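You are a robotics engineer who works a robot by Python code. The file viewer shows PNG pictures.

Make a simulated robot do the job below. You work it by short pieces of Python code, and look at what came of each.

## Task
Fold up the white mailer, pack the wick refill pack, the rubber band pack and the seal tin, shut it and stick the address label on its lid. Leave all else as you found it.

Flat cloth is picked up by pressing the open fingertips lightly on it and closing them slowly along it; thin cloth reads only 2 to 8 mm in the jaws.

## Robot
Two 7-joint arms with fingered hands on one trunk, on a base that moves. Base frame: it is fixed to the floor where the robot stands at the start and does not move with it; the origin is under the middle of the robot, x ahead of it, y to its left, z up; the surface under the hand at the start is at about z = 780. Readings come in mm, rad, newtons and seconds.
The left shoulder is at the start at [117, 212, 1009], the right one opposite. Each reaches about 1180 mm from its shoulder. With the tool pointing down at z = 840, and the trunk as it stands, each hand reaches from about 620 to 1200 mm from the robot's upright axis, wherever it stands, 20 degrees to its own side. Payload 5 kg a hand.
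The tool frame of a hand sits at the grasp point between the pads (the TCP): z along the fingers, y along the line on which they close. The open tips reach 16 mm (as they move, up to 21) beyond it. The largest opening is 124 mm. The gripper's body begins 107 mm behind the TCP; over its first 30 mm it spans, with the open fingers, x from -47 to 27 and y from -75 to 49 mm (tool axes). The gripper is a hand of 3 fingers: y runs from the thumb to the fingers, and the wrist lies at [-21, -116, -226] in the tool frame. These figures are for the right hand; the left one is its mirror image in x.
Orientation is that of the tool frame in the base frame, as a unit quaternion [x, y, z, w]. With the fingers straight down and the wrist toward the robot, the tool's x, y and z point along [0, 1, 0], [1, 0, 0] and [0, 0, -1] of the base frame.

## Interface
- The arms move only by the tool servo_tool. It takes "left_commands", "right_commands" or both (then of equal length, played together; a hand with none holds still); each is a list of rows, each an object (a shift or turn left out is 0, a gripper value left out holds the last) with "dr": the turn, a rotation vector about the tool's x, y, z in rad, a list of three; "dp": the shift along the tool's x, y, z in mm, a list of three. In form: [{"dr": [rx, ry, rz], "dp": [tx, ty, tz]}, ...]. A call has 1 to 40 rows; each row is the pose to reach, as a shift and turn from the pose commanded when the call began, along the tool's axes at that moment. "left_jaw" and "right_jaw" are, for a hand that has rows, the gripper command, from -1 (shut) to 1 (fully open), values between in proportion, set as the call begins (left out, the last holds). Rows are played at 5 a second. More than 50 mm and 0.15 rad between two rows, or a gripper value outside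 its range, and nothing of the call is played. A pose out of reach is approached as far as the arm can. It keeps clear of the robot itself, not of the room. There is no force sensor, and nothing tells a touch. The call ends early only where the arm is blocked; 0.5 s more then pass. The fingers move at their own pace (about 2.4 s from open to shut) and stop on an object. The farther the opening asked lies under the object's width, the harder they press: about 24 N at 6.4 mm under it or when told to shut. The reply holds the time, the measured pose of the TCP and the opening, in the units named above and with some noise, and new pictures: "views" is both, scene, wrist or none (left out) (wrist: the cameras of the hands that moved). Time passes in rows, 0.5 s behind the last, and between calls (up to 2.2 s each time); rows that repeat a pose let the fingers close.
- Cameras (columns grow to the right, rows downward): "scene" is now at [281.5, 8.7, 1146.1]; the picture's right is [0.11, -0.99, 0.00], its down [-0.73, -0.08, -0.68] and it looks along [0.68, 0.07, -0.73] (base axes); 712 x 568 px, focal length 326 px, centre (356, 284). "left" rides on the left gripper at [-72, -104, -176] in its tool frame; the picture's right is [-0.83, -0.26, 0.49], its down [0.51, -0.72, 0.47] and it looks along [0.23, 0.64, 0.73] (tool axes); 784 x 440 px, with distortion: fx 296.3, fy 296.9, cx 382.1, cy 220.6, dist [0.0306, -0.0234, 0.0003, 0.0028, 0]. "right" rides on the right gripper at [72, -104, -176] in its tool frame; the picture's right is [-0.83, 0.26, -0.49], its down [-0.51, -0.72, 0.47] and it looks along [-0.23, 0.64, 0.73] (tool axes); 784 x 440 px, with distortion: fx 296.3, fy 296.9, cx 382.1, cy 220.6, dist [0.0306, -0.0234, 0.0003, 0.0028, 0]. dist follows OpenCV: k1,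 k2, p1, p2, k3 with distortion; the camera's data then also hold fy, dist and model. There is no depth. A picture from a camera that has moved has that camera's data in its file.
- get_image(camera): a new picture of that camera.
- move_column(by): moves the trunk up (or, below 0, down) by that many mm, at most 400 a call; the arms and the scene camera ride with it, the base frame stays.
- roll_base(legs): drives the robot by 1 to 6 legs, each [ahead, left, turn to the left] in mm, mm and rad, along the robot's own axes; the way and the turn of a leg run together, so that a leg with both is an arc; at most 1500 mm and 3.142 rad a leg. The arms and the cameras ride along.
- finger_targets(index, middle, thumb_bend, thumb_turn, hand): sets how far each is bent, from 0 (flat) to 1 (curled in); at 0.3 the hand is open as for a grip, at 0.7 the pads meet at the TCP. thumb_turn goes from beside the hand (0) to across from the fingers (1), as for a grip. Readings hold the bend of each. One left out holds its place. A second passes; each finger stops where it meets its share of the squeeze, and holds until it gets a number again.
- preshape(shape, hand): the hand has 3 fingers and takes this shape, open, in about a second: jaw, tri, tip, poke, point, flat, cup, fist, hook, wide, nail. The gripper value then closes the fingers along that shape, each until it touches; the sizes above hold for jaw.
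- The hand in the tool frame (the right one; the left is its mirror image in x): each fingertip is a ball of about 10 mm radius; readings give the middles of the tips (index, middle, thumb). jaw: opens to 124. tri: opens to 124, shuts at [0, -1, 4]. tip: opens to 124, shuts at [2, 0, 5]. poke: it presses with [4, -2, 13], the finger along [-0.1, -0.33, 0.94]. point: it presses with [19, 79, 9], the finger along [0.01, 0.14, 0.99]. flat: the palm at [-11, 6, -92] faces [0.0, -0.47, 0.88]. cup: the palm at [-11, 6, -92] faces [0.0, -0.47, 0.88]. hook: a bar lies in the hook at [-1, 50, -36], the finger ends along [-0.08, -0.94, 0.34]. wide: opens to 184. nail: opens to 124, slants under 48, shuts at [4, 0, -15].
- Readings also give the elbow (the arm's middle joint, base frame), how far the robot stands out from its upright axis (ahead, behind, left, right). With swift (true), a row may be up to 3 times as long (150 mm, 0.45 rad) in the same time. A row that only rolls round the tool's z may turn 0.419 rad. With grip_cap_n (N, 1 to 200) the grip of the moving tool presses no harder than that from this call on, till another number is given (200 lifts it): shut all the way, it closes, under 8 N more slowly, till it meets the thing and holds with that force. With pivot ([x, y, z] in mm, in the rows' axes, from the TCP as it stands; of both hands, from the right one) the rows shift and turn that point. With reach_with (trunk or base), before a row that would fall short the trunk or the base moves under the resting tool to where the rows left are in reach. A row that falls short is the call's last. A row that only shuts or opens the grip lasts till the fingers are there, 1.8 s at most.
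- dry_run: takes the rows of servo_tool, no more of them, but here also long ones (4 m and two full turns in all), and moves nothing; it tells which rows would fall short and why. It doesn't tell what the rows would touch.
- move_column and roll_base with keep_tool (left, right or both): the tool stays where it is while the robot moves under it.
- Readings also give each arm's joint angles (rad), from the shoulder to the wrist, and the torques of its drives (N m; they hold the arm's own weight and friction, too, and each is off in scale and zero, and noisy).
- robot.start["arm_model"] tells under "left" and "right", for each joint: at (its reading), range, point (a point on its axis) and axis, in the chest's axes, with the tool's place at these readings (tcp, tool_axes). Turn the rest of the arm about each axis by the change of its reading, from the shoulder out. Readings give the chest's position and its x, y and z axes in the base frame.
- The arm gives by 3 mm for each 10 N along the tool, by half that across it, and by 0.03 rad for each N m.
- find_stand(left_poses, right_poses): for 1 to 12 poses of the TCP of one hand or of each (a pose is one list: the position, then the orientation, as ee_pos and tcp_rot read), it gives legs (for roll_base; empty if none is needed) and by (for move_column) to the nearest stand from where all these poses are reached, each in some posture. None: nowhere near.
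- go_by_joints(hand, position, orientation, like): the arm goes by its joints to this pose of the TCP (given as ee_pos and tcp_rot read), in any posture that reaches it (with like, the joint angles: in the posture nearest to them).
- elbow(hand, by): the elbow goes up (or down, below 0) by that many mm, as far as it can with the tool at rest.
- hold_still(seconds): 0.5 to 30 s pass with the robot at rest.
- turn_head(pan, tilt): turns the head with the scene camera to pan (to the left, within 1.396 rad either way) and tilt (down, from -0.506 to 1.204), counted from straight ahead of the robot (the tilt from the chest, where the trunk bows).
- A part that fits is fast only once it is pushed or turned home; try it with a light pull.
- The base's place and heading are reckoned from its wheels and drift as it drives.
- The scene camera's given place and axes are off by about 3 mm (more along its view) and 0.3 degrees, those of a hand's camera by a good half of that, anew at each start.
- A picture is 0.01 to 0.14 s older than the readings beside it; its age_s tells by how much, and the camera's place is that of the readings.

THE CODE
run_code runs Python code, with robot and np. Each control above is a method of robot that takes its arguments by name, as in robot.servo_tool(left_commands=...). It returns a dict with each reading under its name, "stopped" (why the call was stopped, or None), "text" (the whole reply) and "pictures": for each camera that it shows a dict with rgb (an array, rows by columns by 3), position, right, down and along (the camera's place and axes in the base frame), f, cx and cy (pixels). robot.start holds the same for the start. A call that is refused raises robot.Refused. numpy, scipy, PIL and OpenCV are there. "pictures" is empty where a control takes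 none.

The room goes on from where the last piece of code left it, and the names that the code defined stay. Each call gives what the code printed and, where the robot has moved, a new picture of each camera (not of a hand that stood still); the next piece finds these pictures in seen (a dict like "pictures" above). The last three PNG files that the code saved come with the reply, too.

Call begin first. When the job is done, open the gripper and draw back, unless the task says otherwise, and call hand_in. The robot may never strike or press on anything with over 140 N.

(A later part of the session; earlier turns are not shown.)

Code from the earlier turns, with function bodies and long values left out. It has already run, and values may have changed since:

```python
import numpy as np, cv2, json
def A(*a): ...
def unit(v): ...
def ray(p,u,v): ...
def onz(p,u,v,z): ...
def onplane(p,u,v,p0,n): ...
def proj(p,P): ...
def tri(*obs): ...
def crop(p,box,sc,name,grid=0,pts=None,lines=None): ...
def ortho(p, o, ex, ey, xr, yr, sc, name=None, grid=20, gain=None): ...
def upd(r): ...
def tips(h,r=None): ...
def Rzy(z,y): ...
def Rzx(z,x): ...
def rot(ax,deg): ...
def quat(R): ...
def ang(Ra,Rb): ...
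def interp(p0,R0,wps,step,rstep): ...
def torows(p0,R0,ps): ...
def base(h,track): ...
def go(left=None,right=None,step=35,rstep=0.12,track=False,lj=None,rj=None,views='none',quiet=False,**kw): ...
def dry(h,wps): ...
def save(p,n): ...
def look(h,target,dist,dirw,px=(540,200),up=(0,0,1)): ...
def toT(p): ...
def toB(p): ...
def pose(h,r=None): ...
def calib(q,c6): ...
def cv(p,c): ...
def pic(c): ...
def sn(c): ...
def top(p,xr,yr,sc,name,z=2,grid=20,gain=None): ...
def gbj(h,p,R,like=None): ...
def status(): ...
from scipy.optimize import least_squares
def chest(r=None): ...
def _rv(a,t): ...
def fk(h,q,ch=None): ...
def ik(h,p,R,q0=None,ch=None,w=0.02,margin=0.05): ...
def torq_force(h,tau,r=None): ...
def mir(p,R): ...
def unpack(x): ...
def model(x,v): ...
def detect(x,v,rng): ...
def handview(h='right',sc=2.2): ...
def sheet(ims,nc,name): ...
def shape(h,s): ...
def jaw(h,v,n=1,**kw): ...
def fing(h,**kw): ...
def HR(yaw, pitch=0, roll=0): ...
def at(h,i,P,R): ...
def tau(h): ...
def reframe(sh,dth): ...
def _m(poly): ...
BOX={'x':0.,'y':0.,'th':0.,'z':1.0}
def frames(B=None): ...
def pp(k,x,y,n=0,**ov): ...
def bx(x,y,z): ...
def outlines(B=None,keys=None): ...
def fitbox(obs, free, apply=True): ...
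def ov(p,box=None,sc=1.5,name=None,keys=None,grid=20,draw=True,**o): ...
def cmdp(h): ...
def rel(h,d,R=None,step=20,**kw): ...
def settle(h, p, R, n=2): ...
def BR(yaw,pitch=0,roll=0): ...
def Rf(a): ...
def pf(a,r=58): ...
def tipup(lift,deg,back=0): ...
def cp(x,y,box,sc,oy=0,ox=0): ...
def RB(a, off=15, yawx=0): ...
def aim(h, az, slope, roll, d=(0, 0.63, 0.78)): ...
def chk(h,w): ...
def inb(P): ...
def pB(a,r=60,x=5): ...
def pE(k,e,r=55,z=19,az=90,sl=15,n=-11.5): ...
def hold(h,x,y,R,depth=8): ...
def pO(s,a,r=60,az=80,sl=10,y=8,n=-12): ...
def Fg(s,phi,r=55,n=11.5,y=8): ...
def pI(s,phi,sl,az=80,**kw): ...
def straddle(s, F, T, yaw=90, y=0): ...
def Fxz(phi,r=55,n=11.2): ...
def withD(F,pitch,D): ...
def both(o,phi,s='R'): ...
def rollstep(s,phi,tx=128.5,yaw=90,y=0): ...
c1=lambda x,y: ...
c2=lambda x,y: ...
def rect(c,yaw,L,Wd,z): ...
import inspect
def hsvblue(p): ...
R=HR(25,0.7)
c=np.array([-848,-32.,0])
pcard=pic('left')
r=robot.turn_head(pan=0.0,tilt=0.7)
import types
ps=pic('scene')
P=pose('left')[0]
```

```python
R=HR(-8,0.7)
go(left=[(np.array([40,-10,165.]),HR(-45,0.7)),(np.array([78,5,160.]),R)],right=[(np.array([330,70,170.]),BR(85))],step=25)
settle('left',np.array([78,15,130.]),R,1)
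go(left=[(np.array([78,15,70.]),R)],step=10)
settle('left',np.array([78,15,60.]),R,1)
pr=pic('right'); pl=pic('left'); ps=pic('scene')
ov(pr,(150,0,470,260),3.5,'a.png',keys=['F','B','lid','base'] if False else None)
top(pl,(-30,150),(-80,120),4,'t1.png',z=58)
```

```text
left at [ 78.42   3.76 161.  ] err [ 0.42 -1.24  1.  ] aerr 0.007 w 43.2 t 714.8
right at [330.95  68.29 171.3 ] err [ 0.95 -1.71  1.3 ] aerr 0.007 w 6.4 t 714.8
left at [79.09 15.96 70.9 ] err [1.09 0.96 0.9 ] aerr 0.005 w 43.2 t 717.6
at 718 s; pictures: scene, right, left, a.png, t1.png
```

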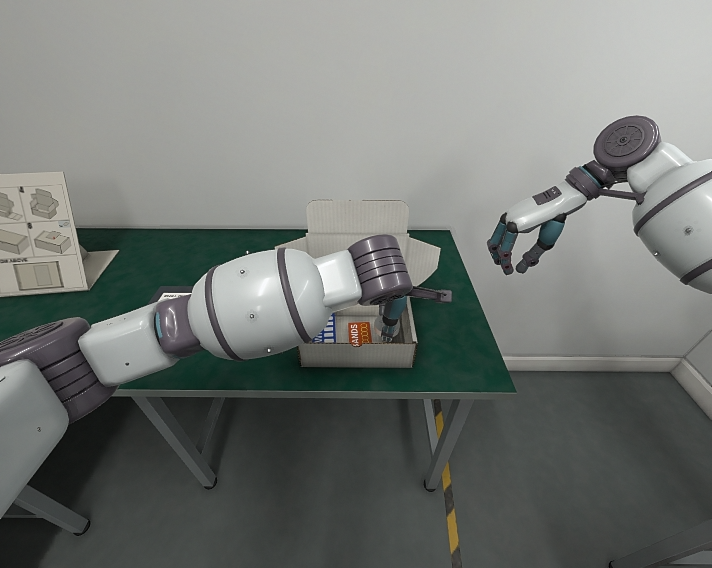

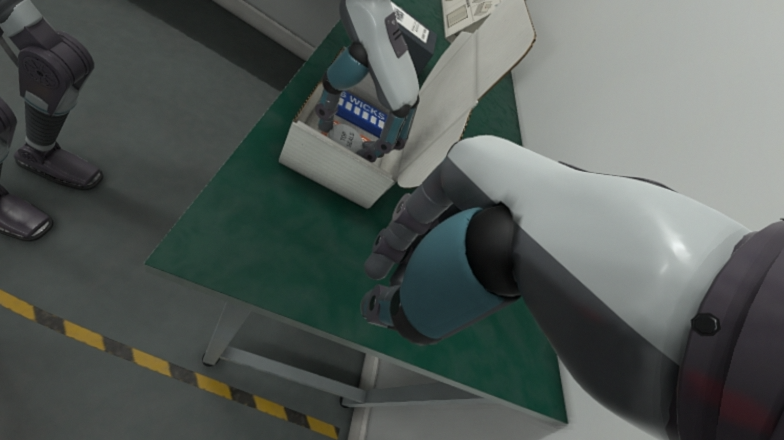

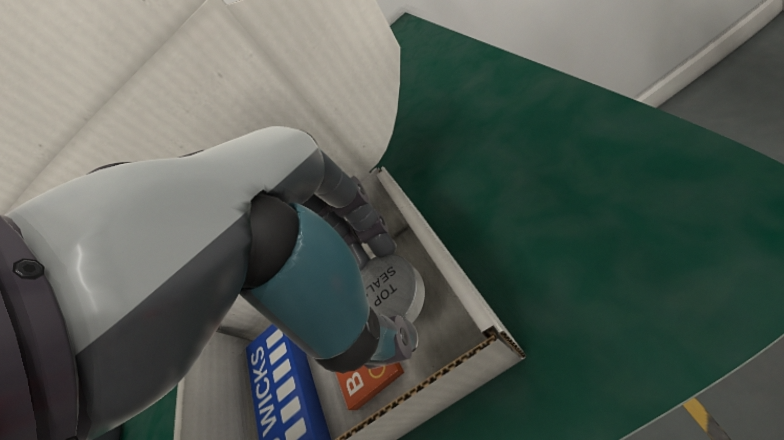

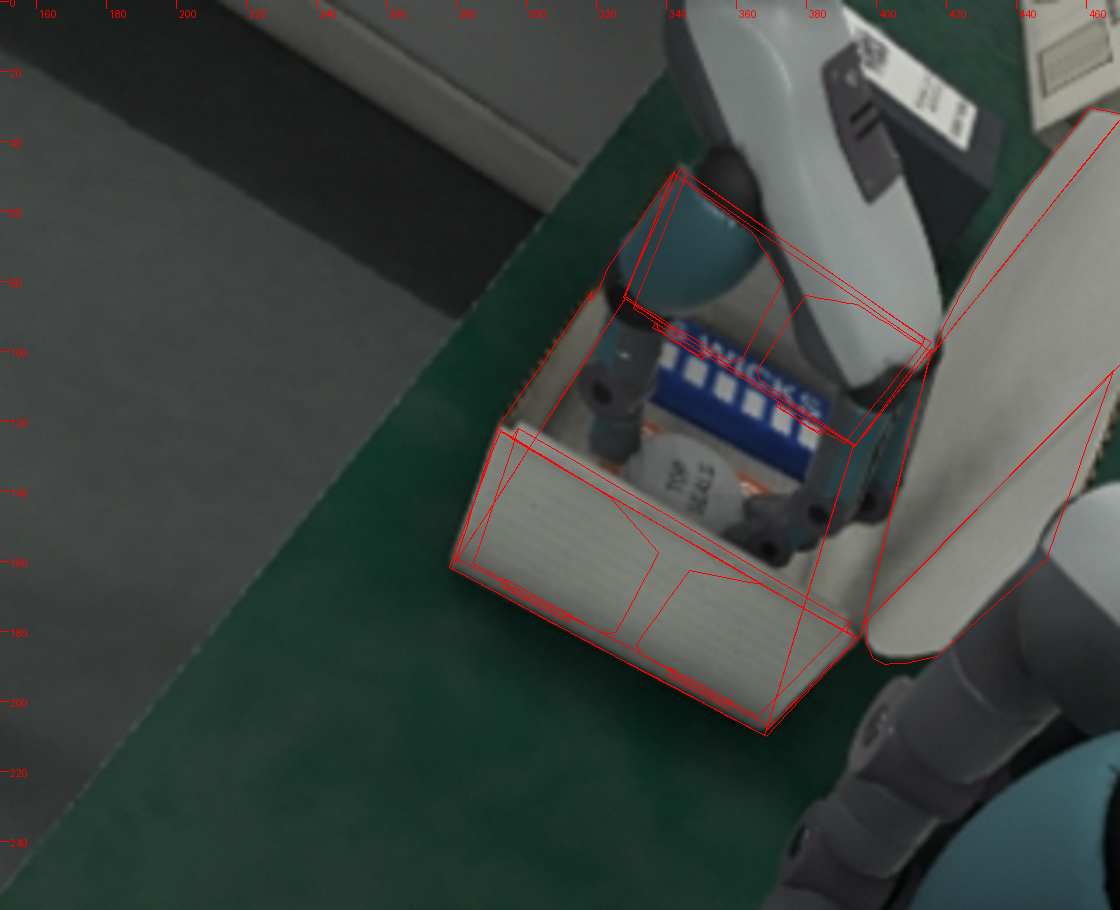

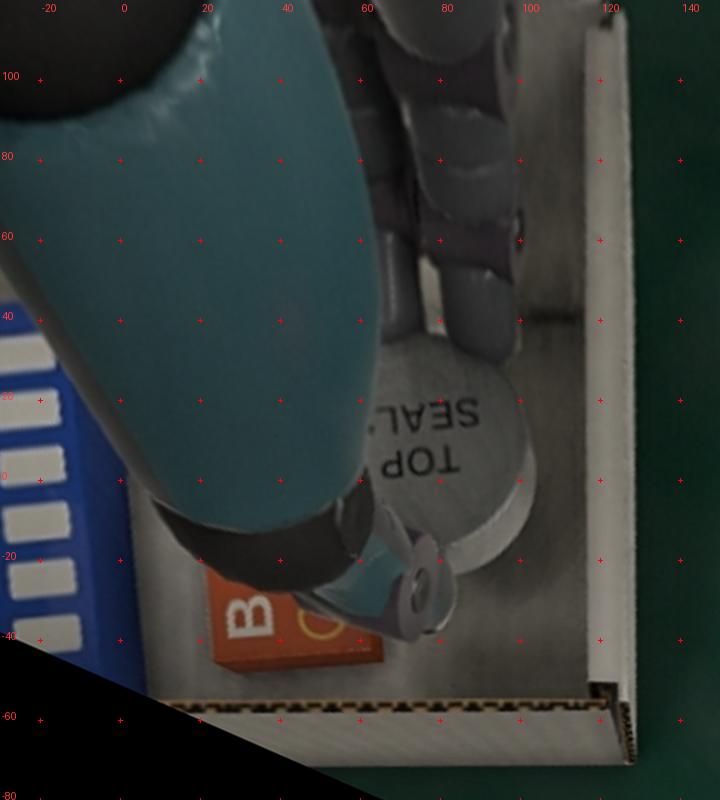

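```python
go(left=[(np.array([77,15,30.]),R)],step=7)
go(left=[(np.array([77,15,19.]),R)],step=3)
settle('left',np.array([77,15,16.]),R)
print(np.round(tips('left'),1).tolist(), np.round(tau('left'),1))
jaw('left',-0.12,2)
print(np.round(tips('left'),1).tolist(), np.round(tau('left'),1))
go(left=[(np.array([77,15,40.]),R)],step=5)
go(left=[(np.array([77,12,120.]),R),(np.array([70,-10,160.]),R)],step=15)
go(left=[(np.array([-20,-30,170.]),HR(-45,0.7))],step=25)
settle('left',np.array([-60,-30,170.]),HR(-45,0.7),1)
pr=pic('right'); pl=pic('left'); ps=pic('scene')
top(pl,(-130,140),(-80,120),3,'t1.png',z=14)
ov(ps,(260,180,470,390),5,'a.png')
```

```text
left at [76.97 14.8  30.5 ] err [-0.03 -0.2   0.5 ] aerr 0.010 w 43.1 t 720.0
left at [77.01 15.79 18.5 ] err [ 0.01  0.79 -0.5 ] aerr 0.008 w 43.1 t 721.2
[[87.5, 43.2, 12.8], [65.2, 45.4, 13.6], [71.4, -22.8, 12.8]] [38.6  2.2 15.8  5.3 -0.9  0.   0.3]
[[89.5, 48.8, 10.1], [65.7, 52.3, 11.1], [71.2, -27.5, 10.2]] [37.1  1.  15.6  7.6 -0.6  0.4  0.3]
left at [76.78 14.19 39.  ] err [-0.22 -0.81 -1.  ] aerr 0.004 w 54.8 t 725.2
left at [ 71.34  -8.81 160.  ] err [1.34 1.19 0.  ] aerr 0.005 w 54.8 t 727.7
left at [-20.1  -32.07 170.5 ] err [-0.1  -2.07  0.5 ] aerr 0.004 w 54.8 t 729.3
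at 731 s; pictures: scene, left, t1.png, a.png
```

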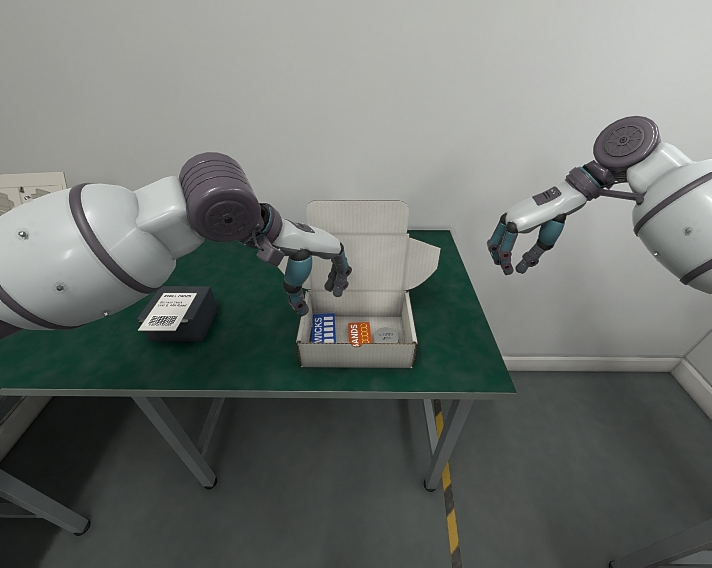

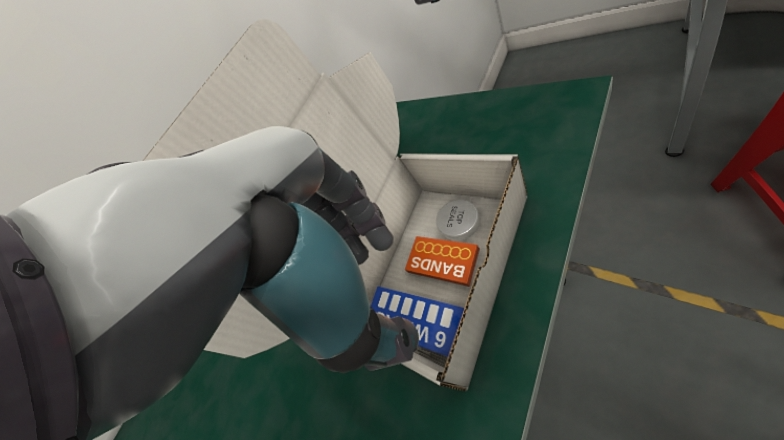

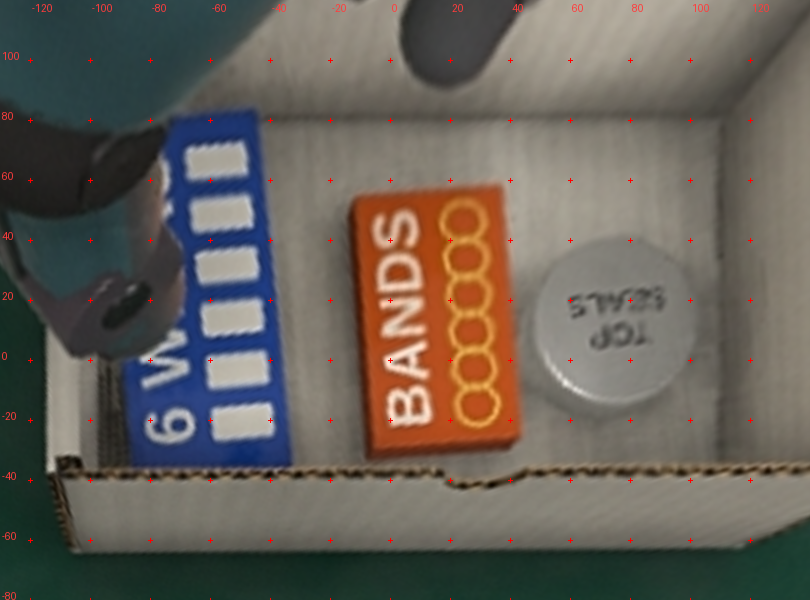

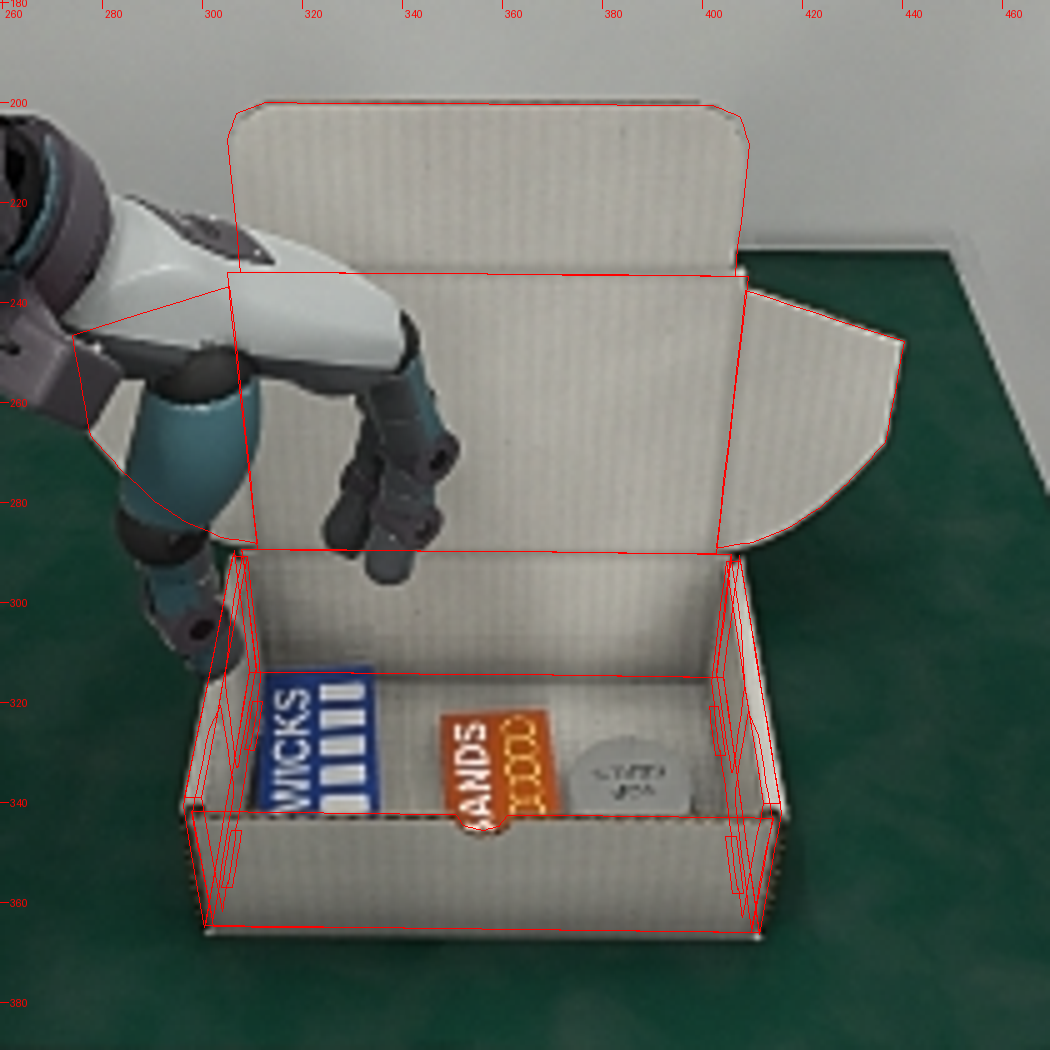

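```python
shape('right','flat')
print(at('right',1,A(0,0,0),aim('right',88,10,88)))
def pD(k,d,a=45,b=45,az=88,sl=10,n=-11.5,**o):
    h,s=('right',1) if k=='dR' else ('left',-1)
    P=pp(k,s*(105.5+a),152.5+b,n,**{k:d},**o)
    R=aim(h,s*az,sl,88)
    x=at(h,1,P,R)
    return x if isinstance(x,tuple) else (x,R)
w=[pD('dR',0,a=130,n=-35,b=70),pD('dR',0,a=45,n=-25)]+[pD('dR',d) for d in (0,45,90,125)]
chk('right',w)
chk('left',[(A(-60,30,120),HR(-15,0)),(A(-60,38,30),HR(-15,0))])
```

```text
(array([  57.86, -112.26,   22.42]), array([[-0.17, -0.6 , -0.78],
       [-0.03,  0.8 , -0.6 ],
       [ 0.98, -0.08, -0.16]]))
[ 1.28  0.88 -0.65  1.23  2.43 -1.46  0.02] e 0.0 0.0 elb [ 572. -376.  198.] wr [553.  66. 193.] cam [491.  43. 277.] tips [[253.0, 133.0, 180.0], [246.0, 135.0, 147.0], [299.0, 107.0, 230.0]]
[ 1.22  0.83 -0.68  1.36  2.39 -1.31  0.06] e 0.0 0.0 elb [ 557. -378.  173.] wr [468.  56. 169.] cam [406.  33. 252.] tips [[168.0, 122.0, 155.0], [160.0, 124.0, 123.0], [214.0, 96.0, 205.0]]
[ 1.2   0.86 -0.67  1.41  2.39 -1.29  0.06] e 0.0 0.0 elb [ 566. -390.  173.] wr [468.  42. 169.] cam [406.  19. 252.] tips [[168.0, 108.0, 156.0], [160.0, 111.0, 123.0], [214.0, 82.0, 206.0]]
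[ 1.13  0.91 -0.65  1.53  2.41 -1.23  0.07] e 0.0 0.0 elb [ 585. -419.  175.] wr [463.   7. 171.] cam [401. -16. 254.] tips [[163.0, 73.0, 157.0], [155.0, 76.0, 124.0], [209.0, 47.0, 207.0]]
[ 1.09  0.93 -0.65  1.62  2.4  -1.16  0.09] e 0.0 0.0 elb [ 589. -430.  173.] wr [434. -14. 171.] cam [372. -37. 254.] tips [[134.0, 52.0, 158.0], [127.0, 54.0, 125.0], [180.0, 26.0, 208.0]]
[ 1.11  0.9  -0.68  1.64  2.37 -1.12  0.12] e 0.0 0.0 elb [ 579. -421.  166.] wr [406. -13. 171.] cam [344. -36. 254.] tips [[106.0, 53.0, 158.0], [99.0, 56.0, 125.0], [152.0, 28.0, 208.0]]
every row is in reach
[ 1.62  0.71 -1.13  2.    0.78 -1.4   0.88] e 0.0 0.0 elb [-493. -279.  250.] wr [-111.  -76.  345.] cam [-17. -89. 296.] tips [[-42.0, 63.0, 116.0], [-65.0, 70.0, 114.0], [-70.0, -7.0, 116.0]]
[ 1.52  0.7  -1.19  1.93  0.67 -1.27  0.88] e 0.0 0.0 elb [-488. -296.  212.] wr [-111.  -68.  255.] cam [-17. -81. 206.] tips [[-42.0, 71.0, 26.0], [-65.0, 78.0, 24.0], [-70.0, 1.0, 26.0]]
every row is in reach
at 732 s; pictures: scene, right
```

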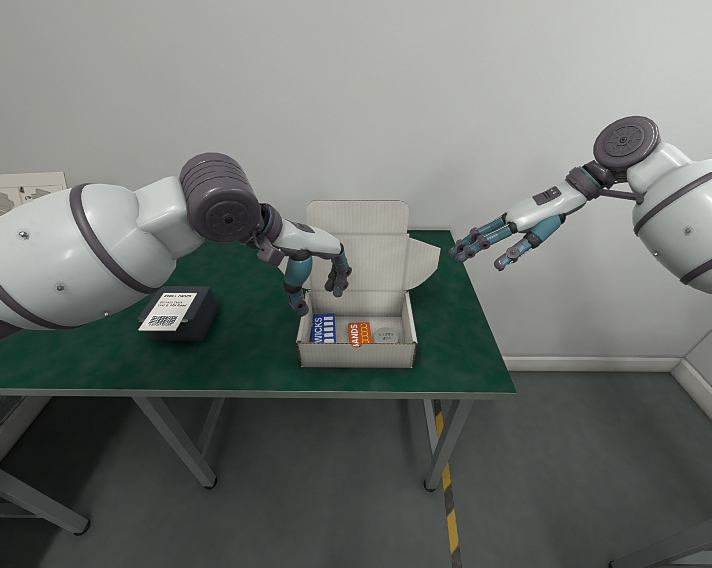

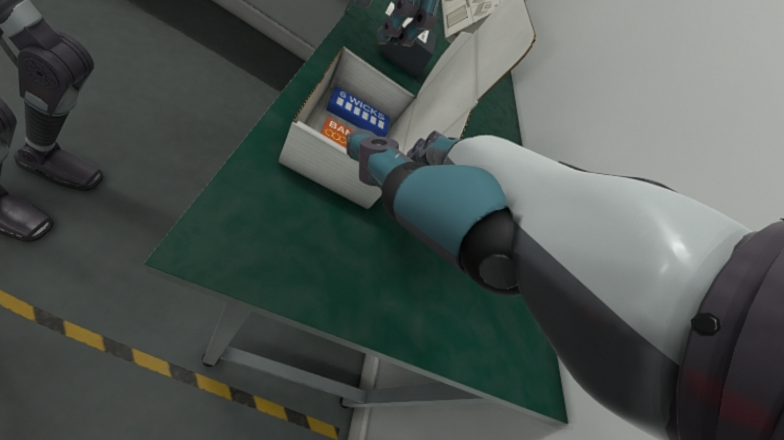

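```python
p,Rr=pose('right')
Rl=HR(-15,0)
go(right=[(p+A(70,0,0),Rr),pD('dR',0,a=150,n=-35,b=80)],left=[(A(-60,10,150),Rl),(A(-58,25,100),Rl)],lj=-0.85,grip_cap_n=200)
go(right=[pD('dR',0,a=45,n=-28)],left=[(A(-58,34,45),Rl)],step=20)
print(np.round(tau('left'),1))
go(left=[(A(-58,34,30),Rl)],step=4)
print(np.round(tau('left'),1)); status()
ps=pic('scene'); ov(ps,(260,180,470,390),5,'a.png')
```

```text
left at [-57.4   26.53 100.2 ] err [0.6  1.53 0.2 ] aerr 0.005 w 9.0 t 735.3
right at [323.91  25.63 180.1 ] err [0.55 2.42 0.49] aerr 0.003 w 0.0 t 735.3
left at [-56.67  34.24  44.2 ] err [ 1.33  0.24 -0.8 ] aerr 0.005 w 9.0 t 737.0
right at [219.7    6.69 142.8 ] err [ 2.16 -0.74 -1.4 ] aerr 0.004 w 0.0 t 737.0
[37.9  6.4 17.8  6.8 -0.9  0.9  0.3]
left at [-57.71  35.23  36.5 ] err [0.29 1.23 6.5 ] aerr 0.005 w 9.5 t 737.9
[31.7  6.5 13.6  4.3 -0.4  0.2  0.1]
left [-57.71  35.23  36.5 ] jaw [0.68, 0.67, 0.67, 1.0] q [1.548, 0.712, -1.22, 1.939, 0.688, -1.267, 0.904] elbow [-490.84 -293.99  223.3 ]
  tips [[-45.1, 47.0, 32.3], [-68.5, 53.5, 31.7], [-61.6, 20.3, 34.2]]
right [219.59   7.5  143.9 ] flat [0.0, 0.0, 0.7, 0.0] q [1.185, 0.817, -0.613, 1.381, 2.344, -1.319, 0.08] elbow [ 551.98 -385.68  159.6 ]
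  tips [[170.0, 120.0, 154.4], [163.3, 127.8, 122.7], [215.6, 95.7, 197.5]]
at 738 s; pictures: scene, right, left, a.png
```

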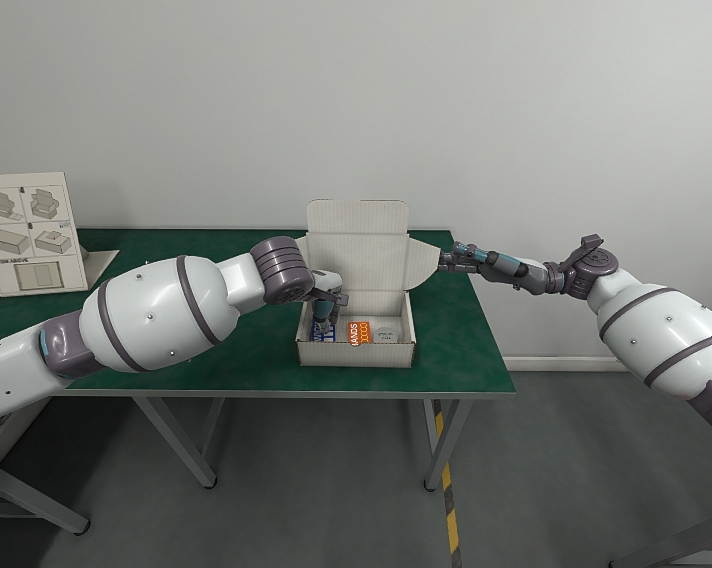

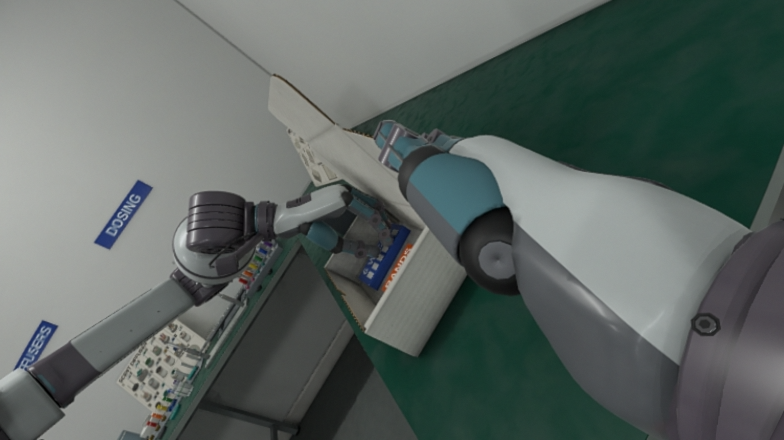

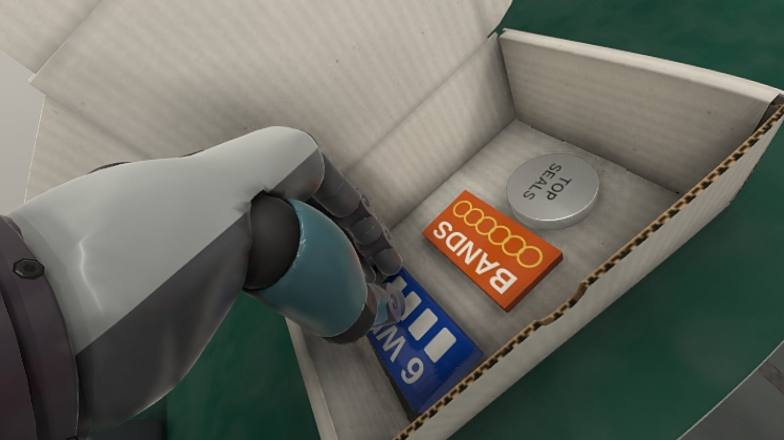

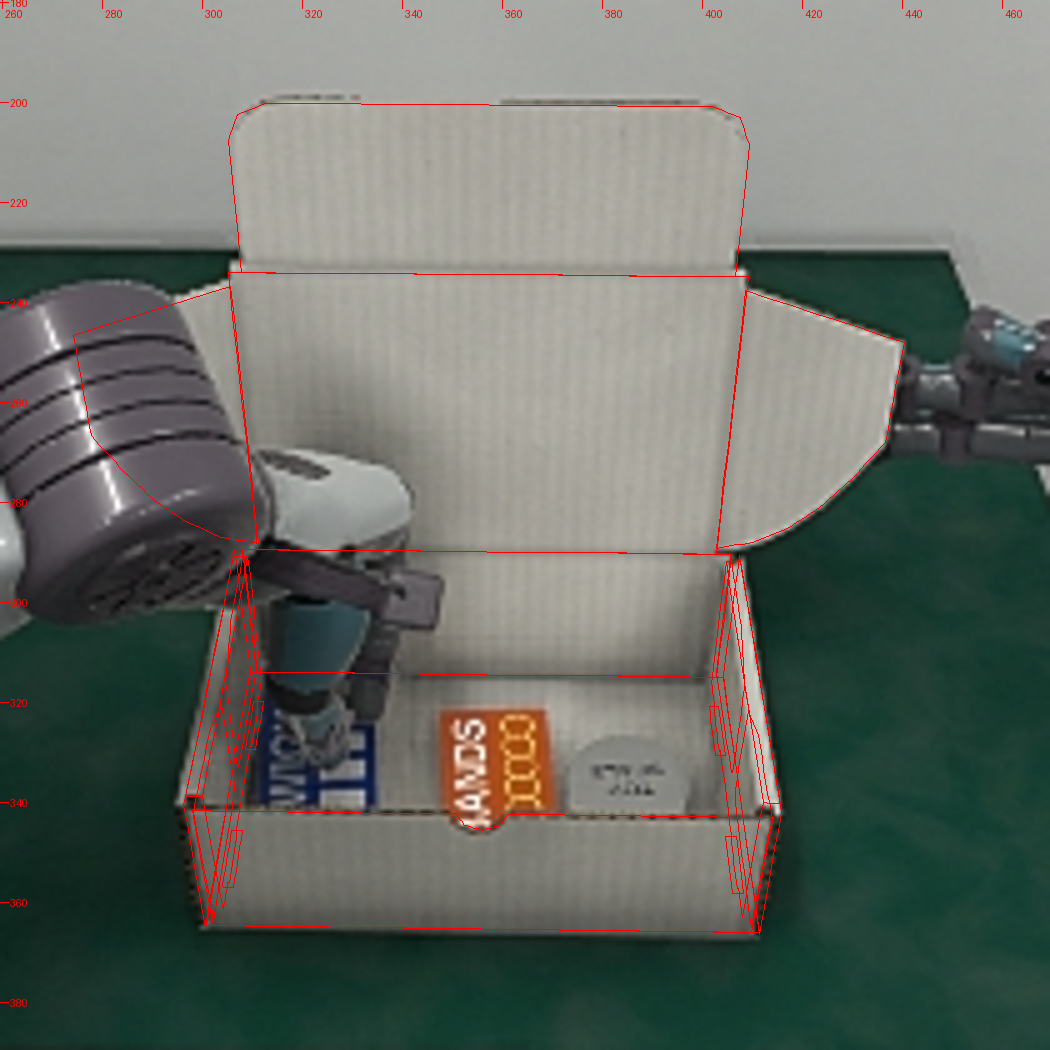

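```python
go(right=[pD('dR',d) for d in (0,15,30,45,60)],step=6)
ps=pic('scene'); ov(ps,(260,180,470,390),5,'a.png',dR=60)
print(np.round(tips('right'),1).tolist())
```

```text
right at [203.25 -53.01 146.9 ] err [-1.75  0.75  0.56] aerr 0.010 w 119.1 t 741.4
[[153.4, 57.9, 157.6], [147.2, 67.3, 124.1], [199.0, 35.8, 199.5]]
at 741 s; pictures: scene, right, a.png
```

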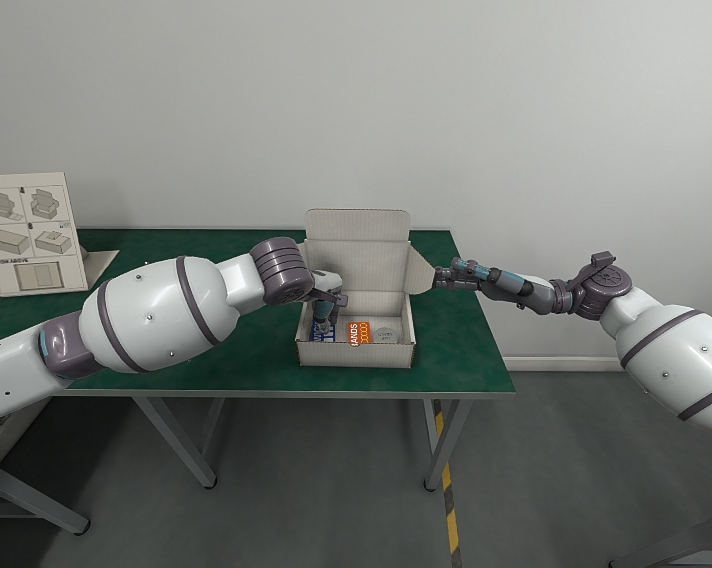

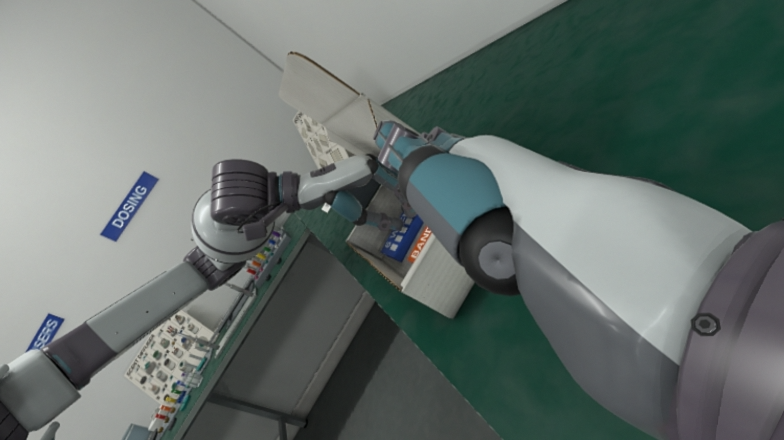

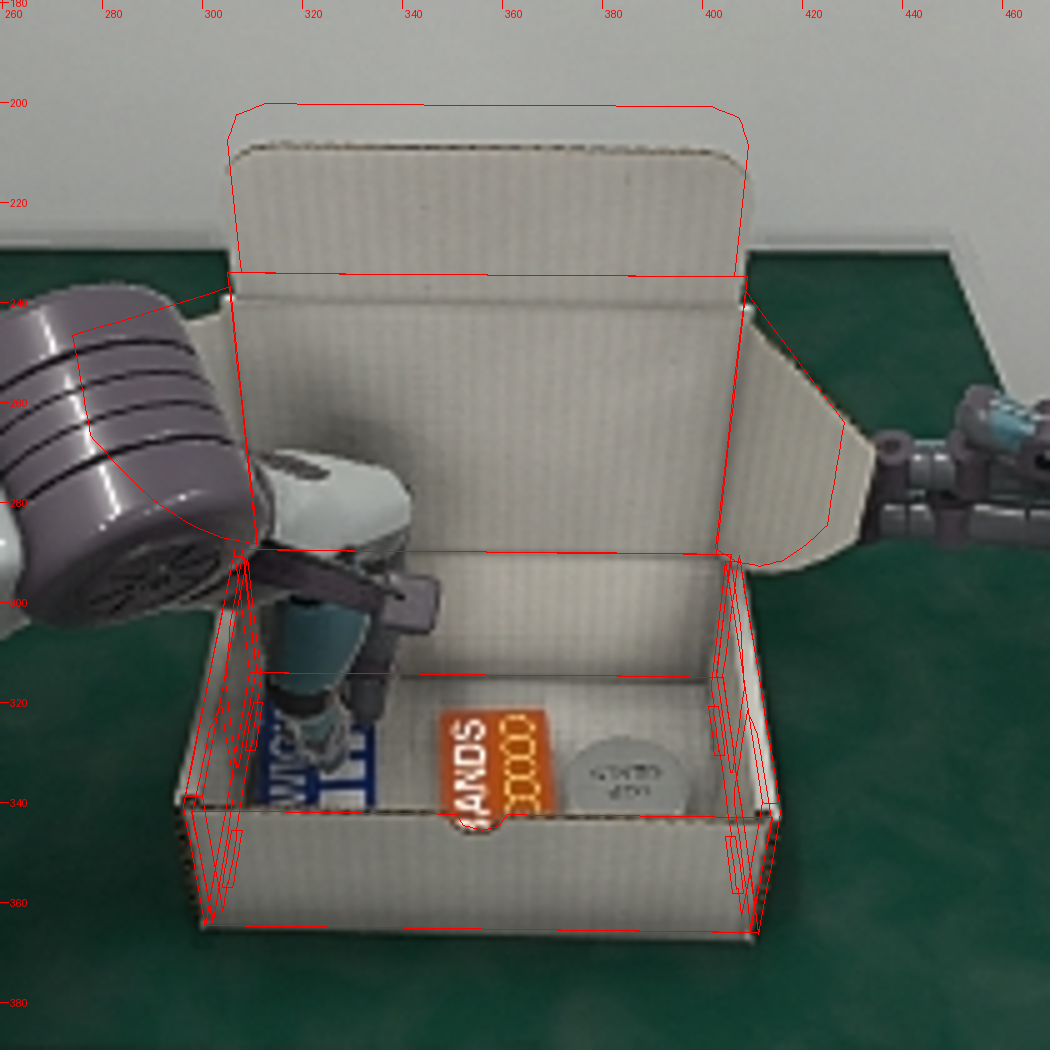

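```python
BOX['x']=7.5
go(right=[pD('dR',d) for d in (75,90,105,115)],step=6)
ps1=pic('scene'); i1=ov(ps1,(330,190,450,330),6,'a1.png',dR=115)
print(np.round(tips('right'),1).tolist())
go(right=[pD('dR',d) for d in (100,80,60)]+[pD('dR',60,n=-40)],step=12)
ps2=pic('scene'); i2=ov(ps2,(330,190,450,330),6,'a2.png',dR=80)
```

```text
right at [162.83 -66.36 146.4 ] err [ 1.64  0.13 -0.32] aerr 0.008 w 119.1 t 744.1
[[114.0, 46.2, 158.3], [106.4, 51.4, 125.1], [157.8, 21.6, 200.3]]
right at [225.81 -37.99 145.9 ] err [-0.21 -0.4  -0.3 ] aerr 0.006 w 119.1 t 746.9
at 747 s; pictures: scene, right, a1.png, a2.png
```

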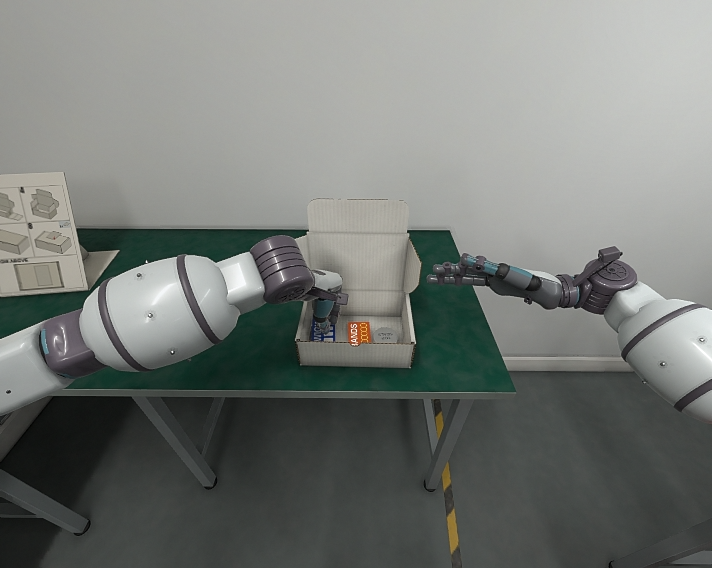

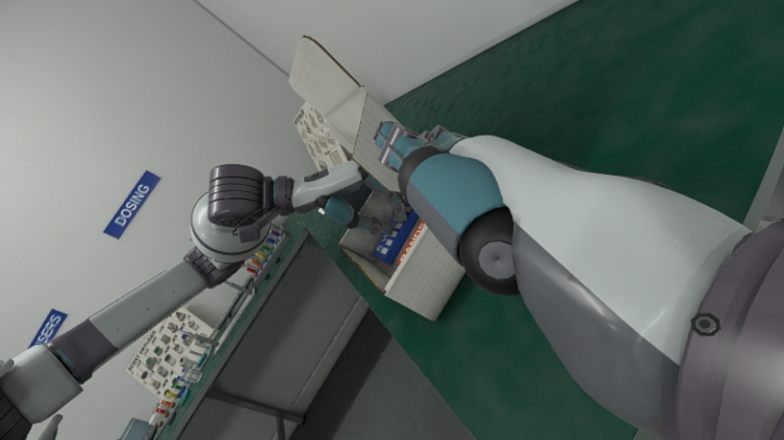

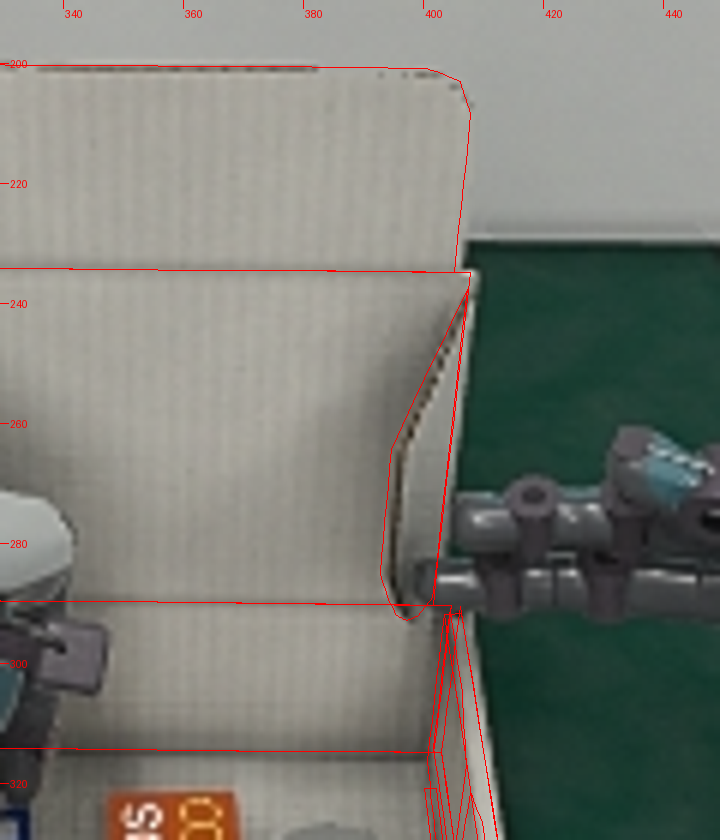

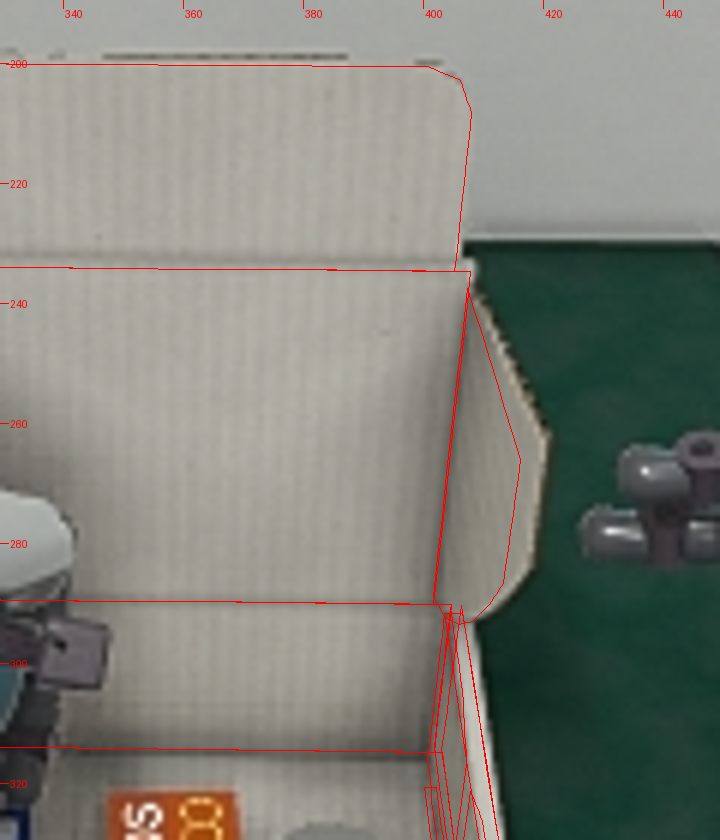

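```python
def fit2(obs,free,**fix):
    # obs: (pic,panel,x,y,n,u,v)
    x0=[fix.get(k,BOX[k]) for k in free]
    def rs(x):
        o=dict(fix); o.update(dict(zip(free,x)))
        return np.concatenate([np.array(proj(p,pp(k,a,b,n,**o)))[:2]-np.array([u,v]) for p,k,a,b,n,u,v in obs])
    s=least_squares(rs,x0,diff_step=None,x_scale=1.0)
    print(dict(zip(free,s.x.round(1))),'res',rs(s.x).round(1))
    return dict(zip(free,s.x))
print(cp(548,435,(330,190,450,330),6))
fit2([(ps2,'dR',174,267,0,*cp(548,435,(330,190,450,330),6)),(ps2,'dR',174,216,0,*cp(535,562,(330,190,450,330),6)),(ps2,'lid',106,297.5,0,*cp(473,262,(330,190,450,330),6))],['dR','lid','x'],dR=75)
go(right=[pD('dR',70,n=-20)]+[pD('dR',d,a=42,b=55) for d in (85,100,115,125,131)],step=7)
ps1=pic('scene'); i1=ov(ps1,(330,190,450,330),6,'a1.png',dR=131)
go(right=[pD('dR',d,b=55) for d in (110,90,75)]+[pD('dR',70,n=-35,b=55)],step=12)
ps2=pic('scene'); i2=ov(ps2,(330,190,450,330),6,'a2.png',dR=85)
```

```text
(420.8333333333333, 262.0)
Traceback (most recent call last):
  File "code112", line 11, in <module>
    fit2([(ps2,'dR',174,267,0,*cp(548,435,(330,190,450,330),6)),(ps2,'dR',174,216,0,*cp(535,562,(330,190,450,330),6)),(ps2,'lid',106,297.5,0,*cp(473,262,(330,190,450,330),6))],['dR','lid','x'],dR=75)
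    ~~~~^^^^^^^^^^^^^^^^^^^^^^^^^^^^^^^^^^^^^^^^^^^^^^^^^^^^^^^^^^^^^^^^^^^^^^^^^^^^^^^^^^^^^^^^^^^^^^^^^^^^^^^^^^^^^^^^^^^^^^^^^^^^^^^^^^^^^^^^^^^^^^^^^^^^^^^^^^^^^^^^^^^^^^^^^^^^^^^^^^^^^^^^^^^^^^^
  File "code112", line 7, in fit2
    s=least_squares(rs,x0,diff_step=None,x_scale=1.0)
  File "code112", line 6, in rs
    return np.concatenate([np.array(proj(p,pp(k,a,b,n,**o)))[:2]-np.array([u,v]) for p,k,a,b,n,u,v in obs])
                                           ~~^^^^^^^^^^^^^
TypeError: pp() got multiple values for argument 'x'
at 747 s; pictures: none, as the robot has not moved
```

```python
def fit2(obs,free,apply=False,**fix):
    old=dict(BOX); BOX.update(fix)
    x0=[float(BOX[k]) for k in free]
    def rs(x):
        BOX.update(dict(zip(free,x)))
        return np.concatenate([np.array(proj(p,pp(k,a,b,n))).ravel()[:2]-np.array([u,v]) for p,k,a,b,n,u,v in obs])
    try:
        s=least_squares(rs,x0); rr=rs(s.x)
    finally:
        BOX.update(old)
    o=dict(zip(free,[round(float(v),1) for v in s.x])); print(o,'res',rr.round(1))
    if apply: BOX.update(o)
    return o
bb=(330,190,450,330)
fit2([(ps2,'dR',174,267,0,*cp(548,435,bb,6)),(ps2,'dR',174,216,0,*cp(535,562,bb,6)),(ps2,'lid',106,297.5,0,*cp(473,262,bb,6))],['dR','lid','x'],dR=75)
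go(right=[pD('dR',70,n=-20)]+[pD('dR',d,a=42,b=55) for d in (85,100,115,125,131)],step=7)
ps1=pic('scene'); i1=ov(ps1,(330,190,450,330),6,'a1.png',dR=131)
go(right=[pD('dR',d,b=55) for d in (110,90,75)]+[pD('dR',70,n=-35,b=55)],step=12)
ps2=pic('scene'); i2=ov(ps2,(330,190,450,330),6,'a2.png',dR=85)
```

```text
{'dR': 72.4, 'lid': -3.4, 'x': 9.1} res [ 0.4 -0.1 -0.3  0.4 -0.1 -0.4]
right at [149.93 -59.84 158.1 ] err [-0.35 -0.48  0.6 ] aerr 0.003 w 119.1 t 750.6
right at [217.47 -50.09 155.6 ] err [-1.79 -1.08 -1.04] aerr 0.005 w 119.1 t 752.9
at 753 s; pictures: scene, right, a1.png, a2.png
```

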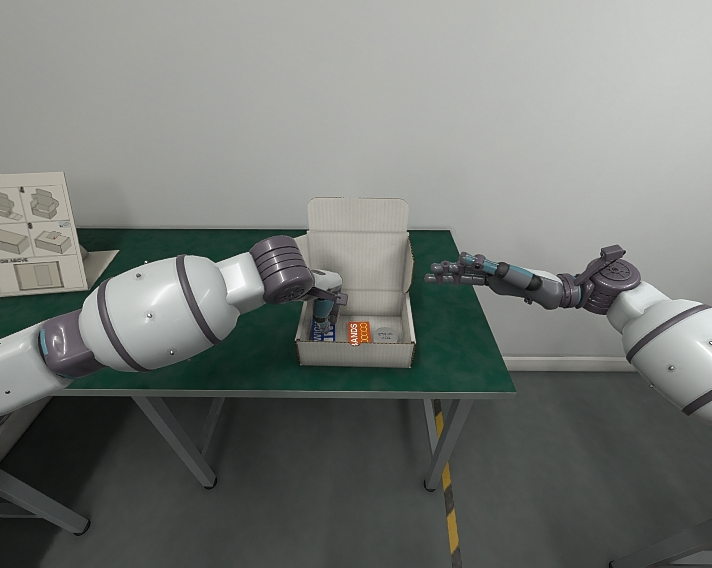

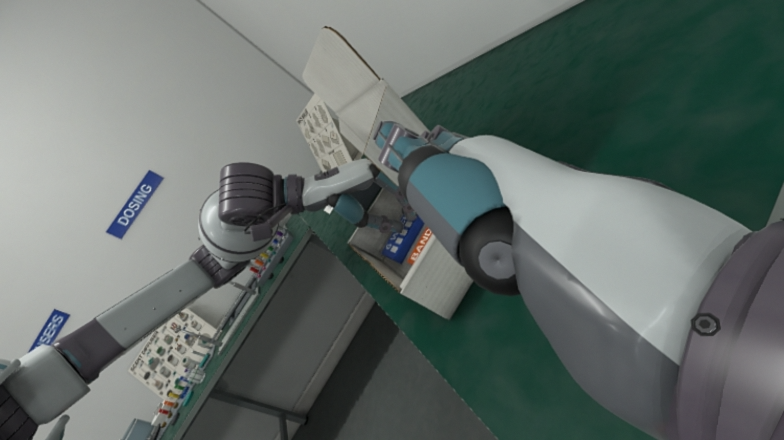

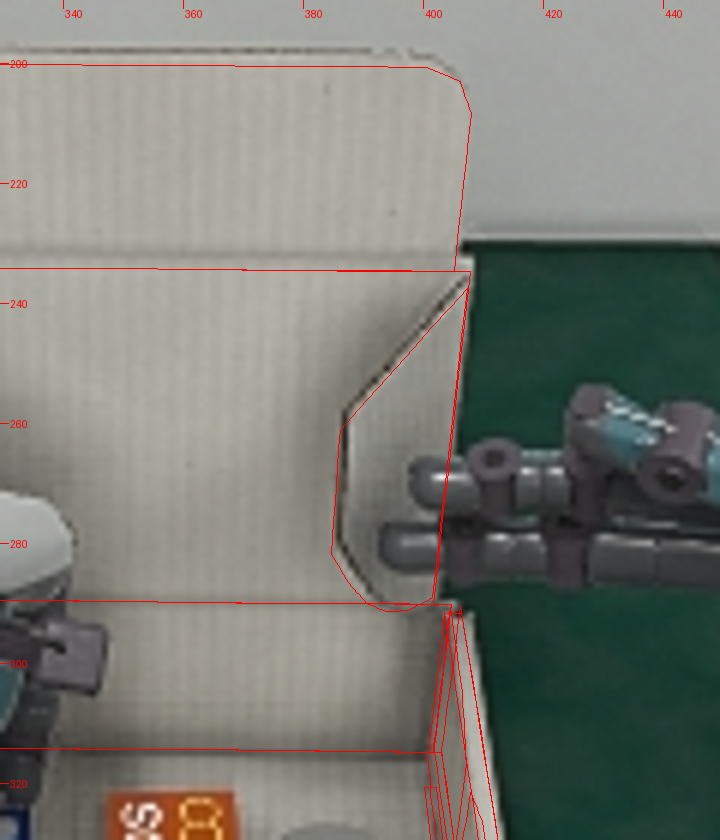

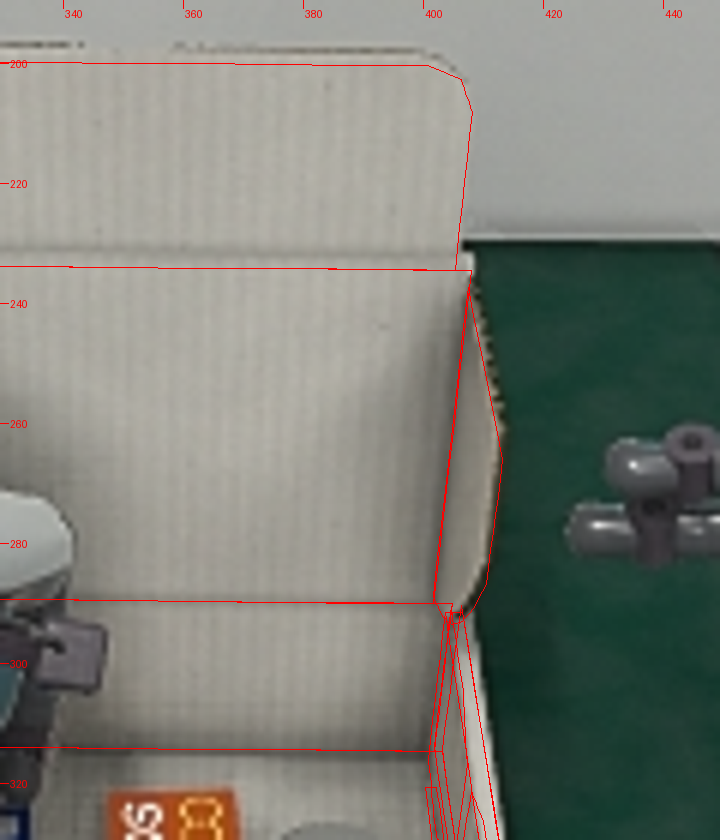

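```python
BOX.update(dR=86,lid=-3.5,x=8.5)
p,Rr=pose('right')
go(left=[(A(-58,32,60),Rl)],step=10)
go(left=[(A(-60,5,140),Rl),(A(-170,-40,180),HR(-45,0)),(A(-350,-20,200),HR(-65,0))],right=[(p+A(70,-40,20),Rr),(A(300,-90,200),HR(70,0))],step=30)
shape('left','flat'); shape('right','jaw')
Rr=HR(15,0)
wl=[pD('dL',0,a=150,n=-35,b=80),pD('dL',0,a=45,n=-28)]
chk('left',wl+[pD('dL',d) for d in (0,60,130)])
chk('right',[(A(130,-90,200),HR(40,0)),(A(20,-10,160),Rr),(A(15,34,24),Rr)])
```

```text
left at [-58.27  30.38  54.2 ] err [-0.27 -1.62 -5.8 ] aerr 0.005 w 10.5 t 754.0
left at [-349.86  -19.34  200.8 ] err [0.14 0.66 0.8 ] aerr 0.002 w 10.0 t 757.7
right at [300.22 -90.13 200.2 ] err [ 0.22 -0.13  0.2 ] aerr 0.001 w 119.1 t 757.7
[ 1.43  0.95 -0.92  1.2   2.6  -1.43 -0.07] e 0.0 0.0 elb [-576. -377.  242.] wr [-552.   64.  201.] cam [-490.   41.  284.] tips [[-254.0, 133.0, 187.0], [-247.0, 140.0, 155.0], [-298.0, 109.0, 231.0]]
[ 1.37  0.9  -0.95  1.36  2.56 -1.23 -0.05] e 0.0 0.0 elb [-560. -373.  215.] wr [-447.   53.  167.] cam [-385.   30.  250.] tips [[-149.0, 123.0, 153.0], [-142.0, 130.0, 121.0], [-193.0, 99.0, 197.0]]
[ 1.35  0.93 -0.95  1.42  2.57 -1.21 -0.05] e 0.0 0.0 elb [-570. -386.  217.] wr [-447.   37.  168.] cam [-385.   14.  251.] tips [[-149.0, 107.0, 155.0], [-142.0, 113.0, 122.0], [-193.0, 82.0, 198.0]]
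[ 1.29  1.01 -0.94  1.57  2.59 -1.12 -0.04] e 0.0 0.0 elb [-592. -419.  224.] wr [-435.   -8.  172.] cam [-373.  -31.  256.] tips [[-136.0, 62.0, 159.0], [-129.0, 69.0, 126.0], [-180.0, 38.0, 203.0]]
[ 1.29  0.97 -0.96  1.65  2.55 -1.02  0.01] e 0.0 0.0 elb [-583. -409.  215.] wr [-382.  -16.  173.] cam [-320.  -39.  256.] tips [[-84.0, 54.0, 160.0], [-77.0, 60.0, 127.0], [-128.0, 29.0, 203.0]]
every row is in reach
[ 1.35  0.82 -0.63  2.27  1.1  -1.53  0.39] e 0.0 0.0 elb [ 555. -348.  199.] wr [ 221. -165.  425.] cam [ 142. -216.  376.] tips [[76.0, -40.0, 196.0], [94.0, -23.0, 196.0], [162.0, -143.0, 195.0]]
[ 1.43  0.5  -0.84  2.09  0.64 -1.72  0.8 ] e 0.0 0.0 elb [ 423. -264.  161.] wr [  71. -116.  385.] cam [ -23. -129.  336.] tips [[-8.0, 58.0, 156.0], [16.0, 66.0, 156.0], [27.0, -72.0, 155.0]]
[ 1.3   0.5  -0.92  1.91  0.49 -1.46  0.75] e 0.0 0.0 elb [ 422. -300.  116.] wr [ 66. -72. 250.] cam [-28. -85. 200.] tips [[-13.0, 102.0, 20.0], [11.0, 110.0, 20.0], [22.0, -28.0, 19.0]]
every row is in reach
at 761 s; pictures: scene, right, left
```

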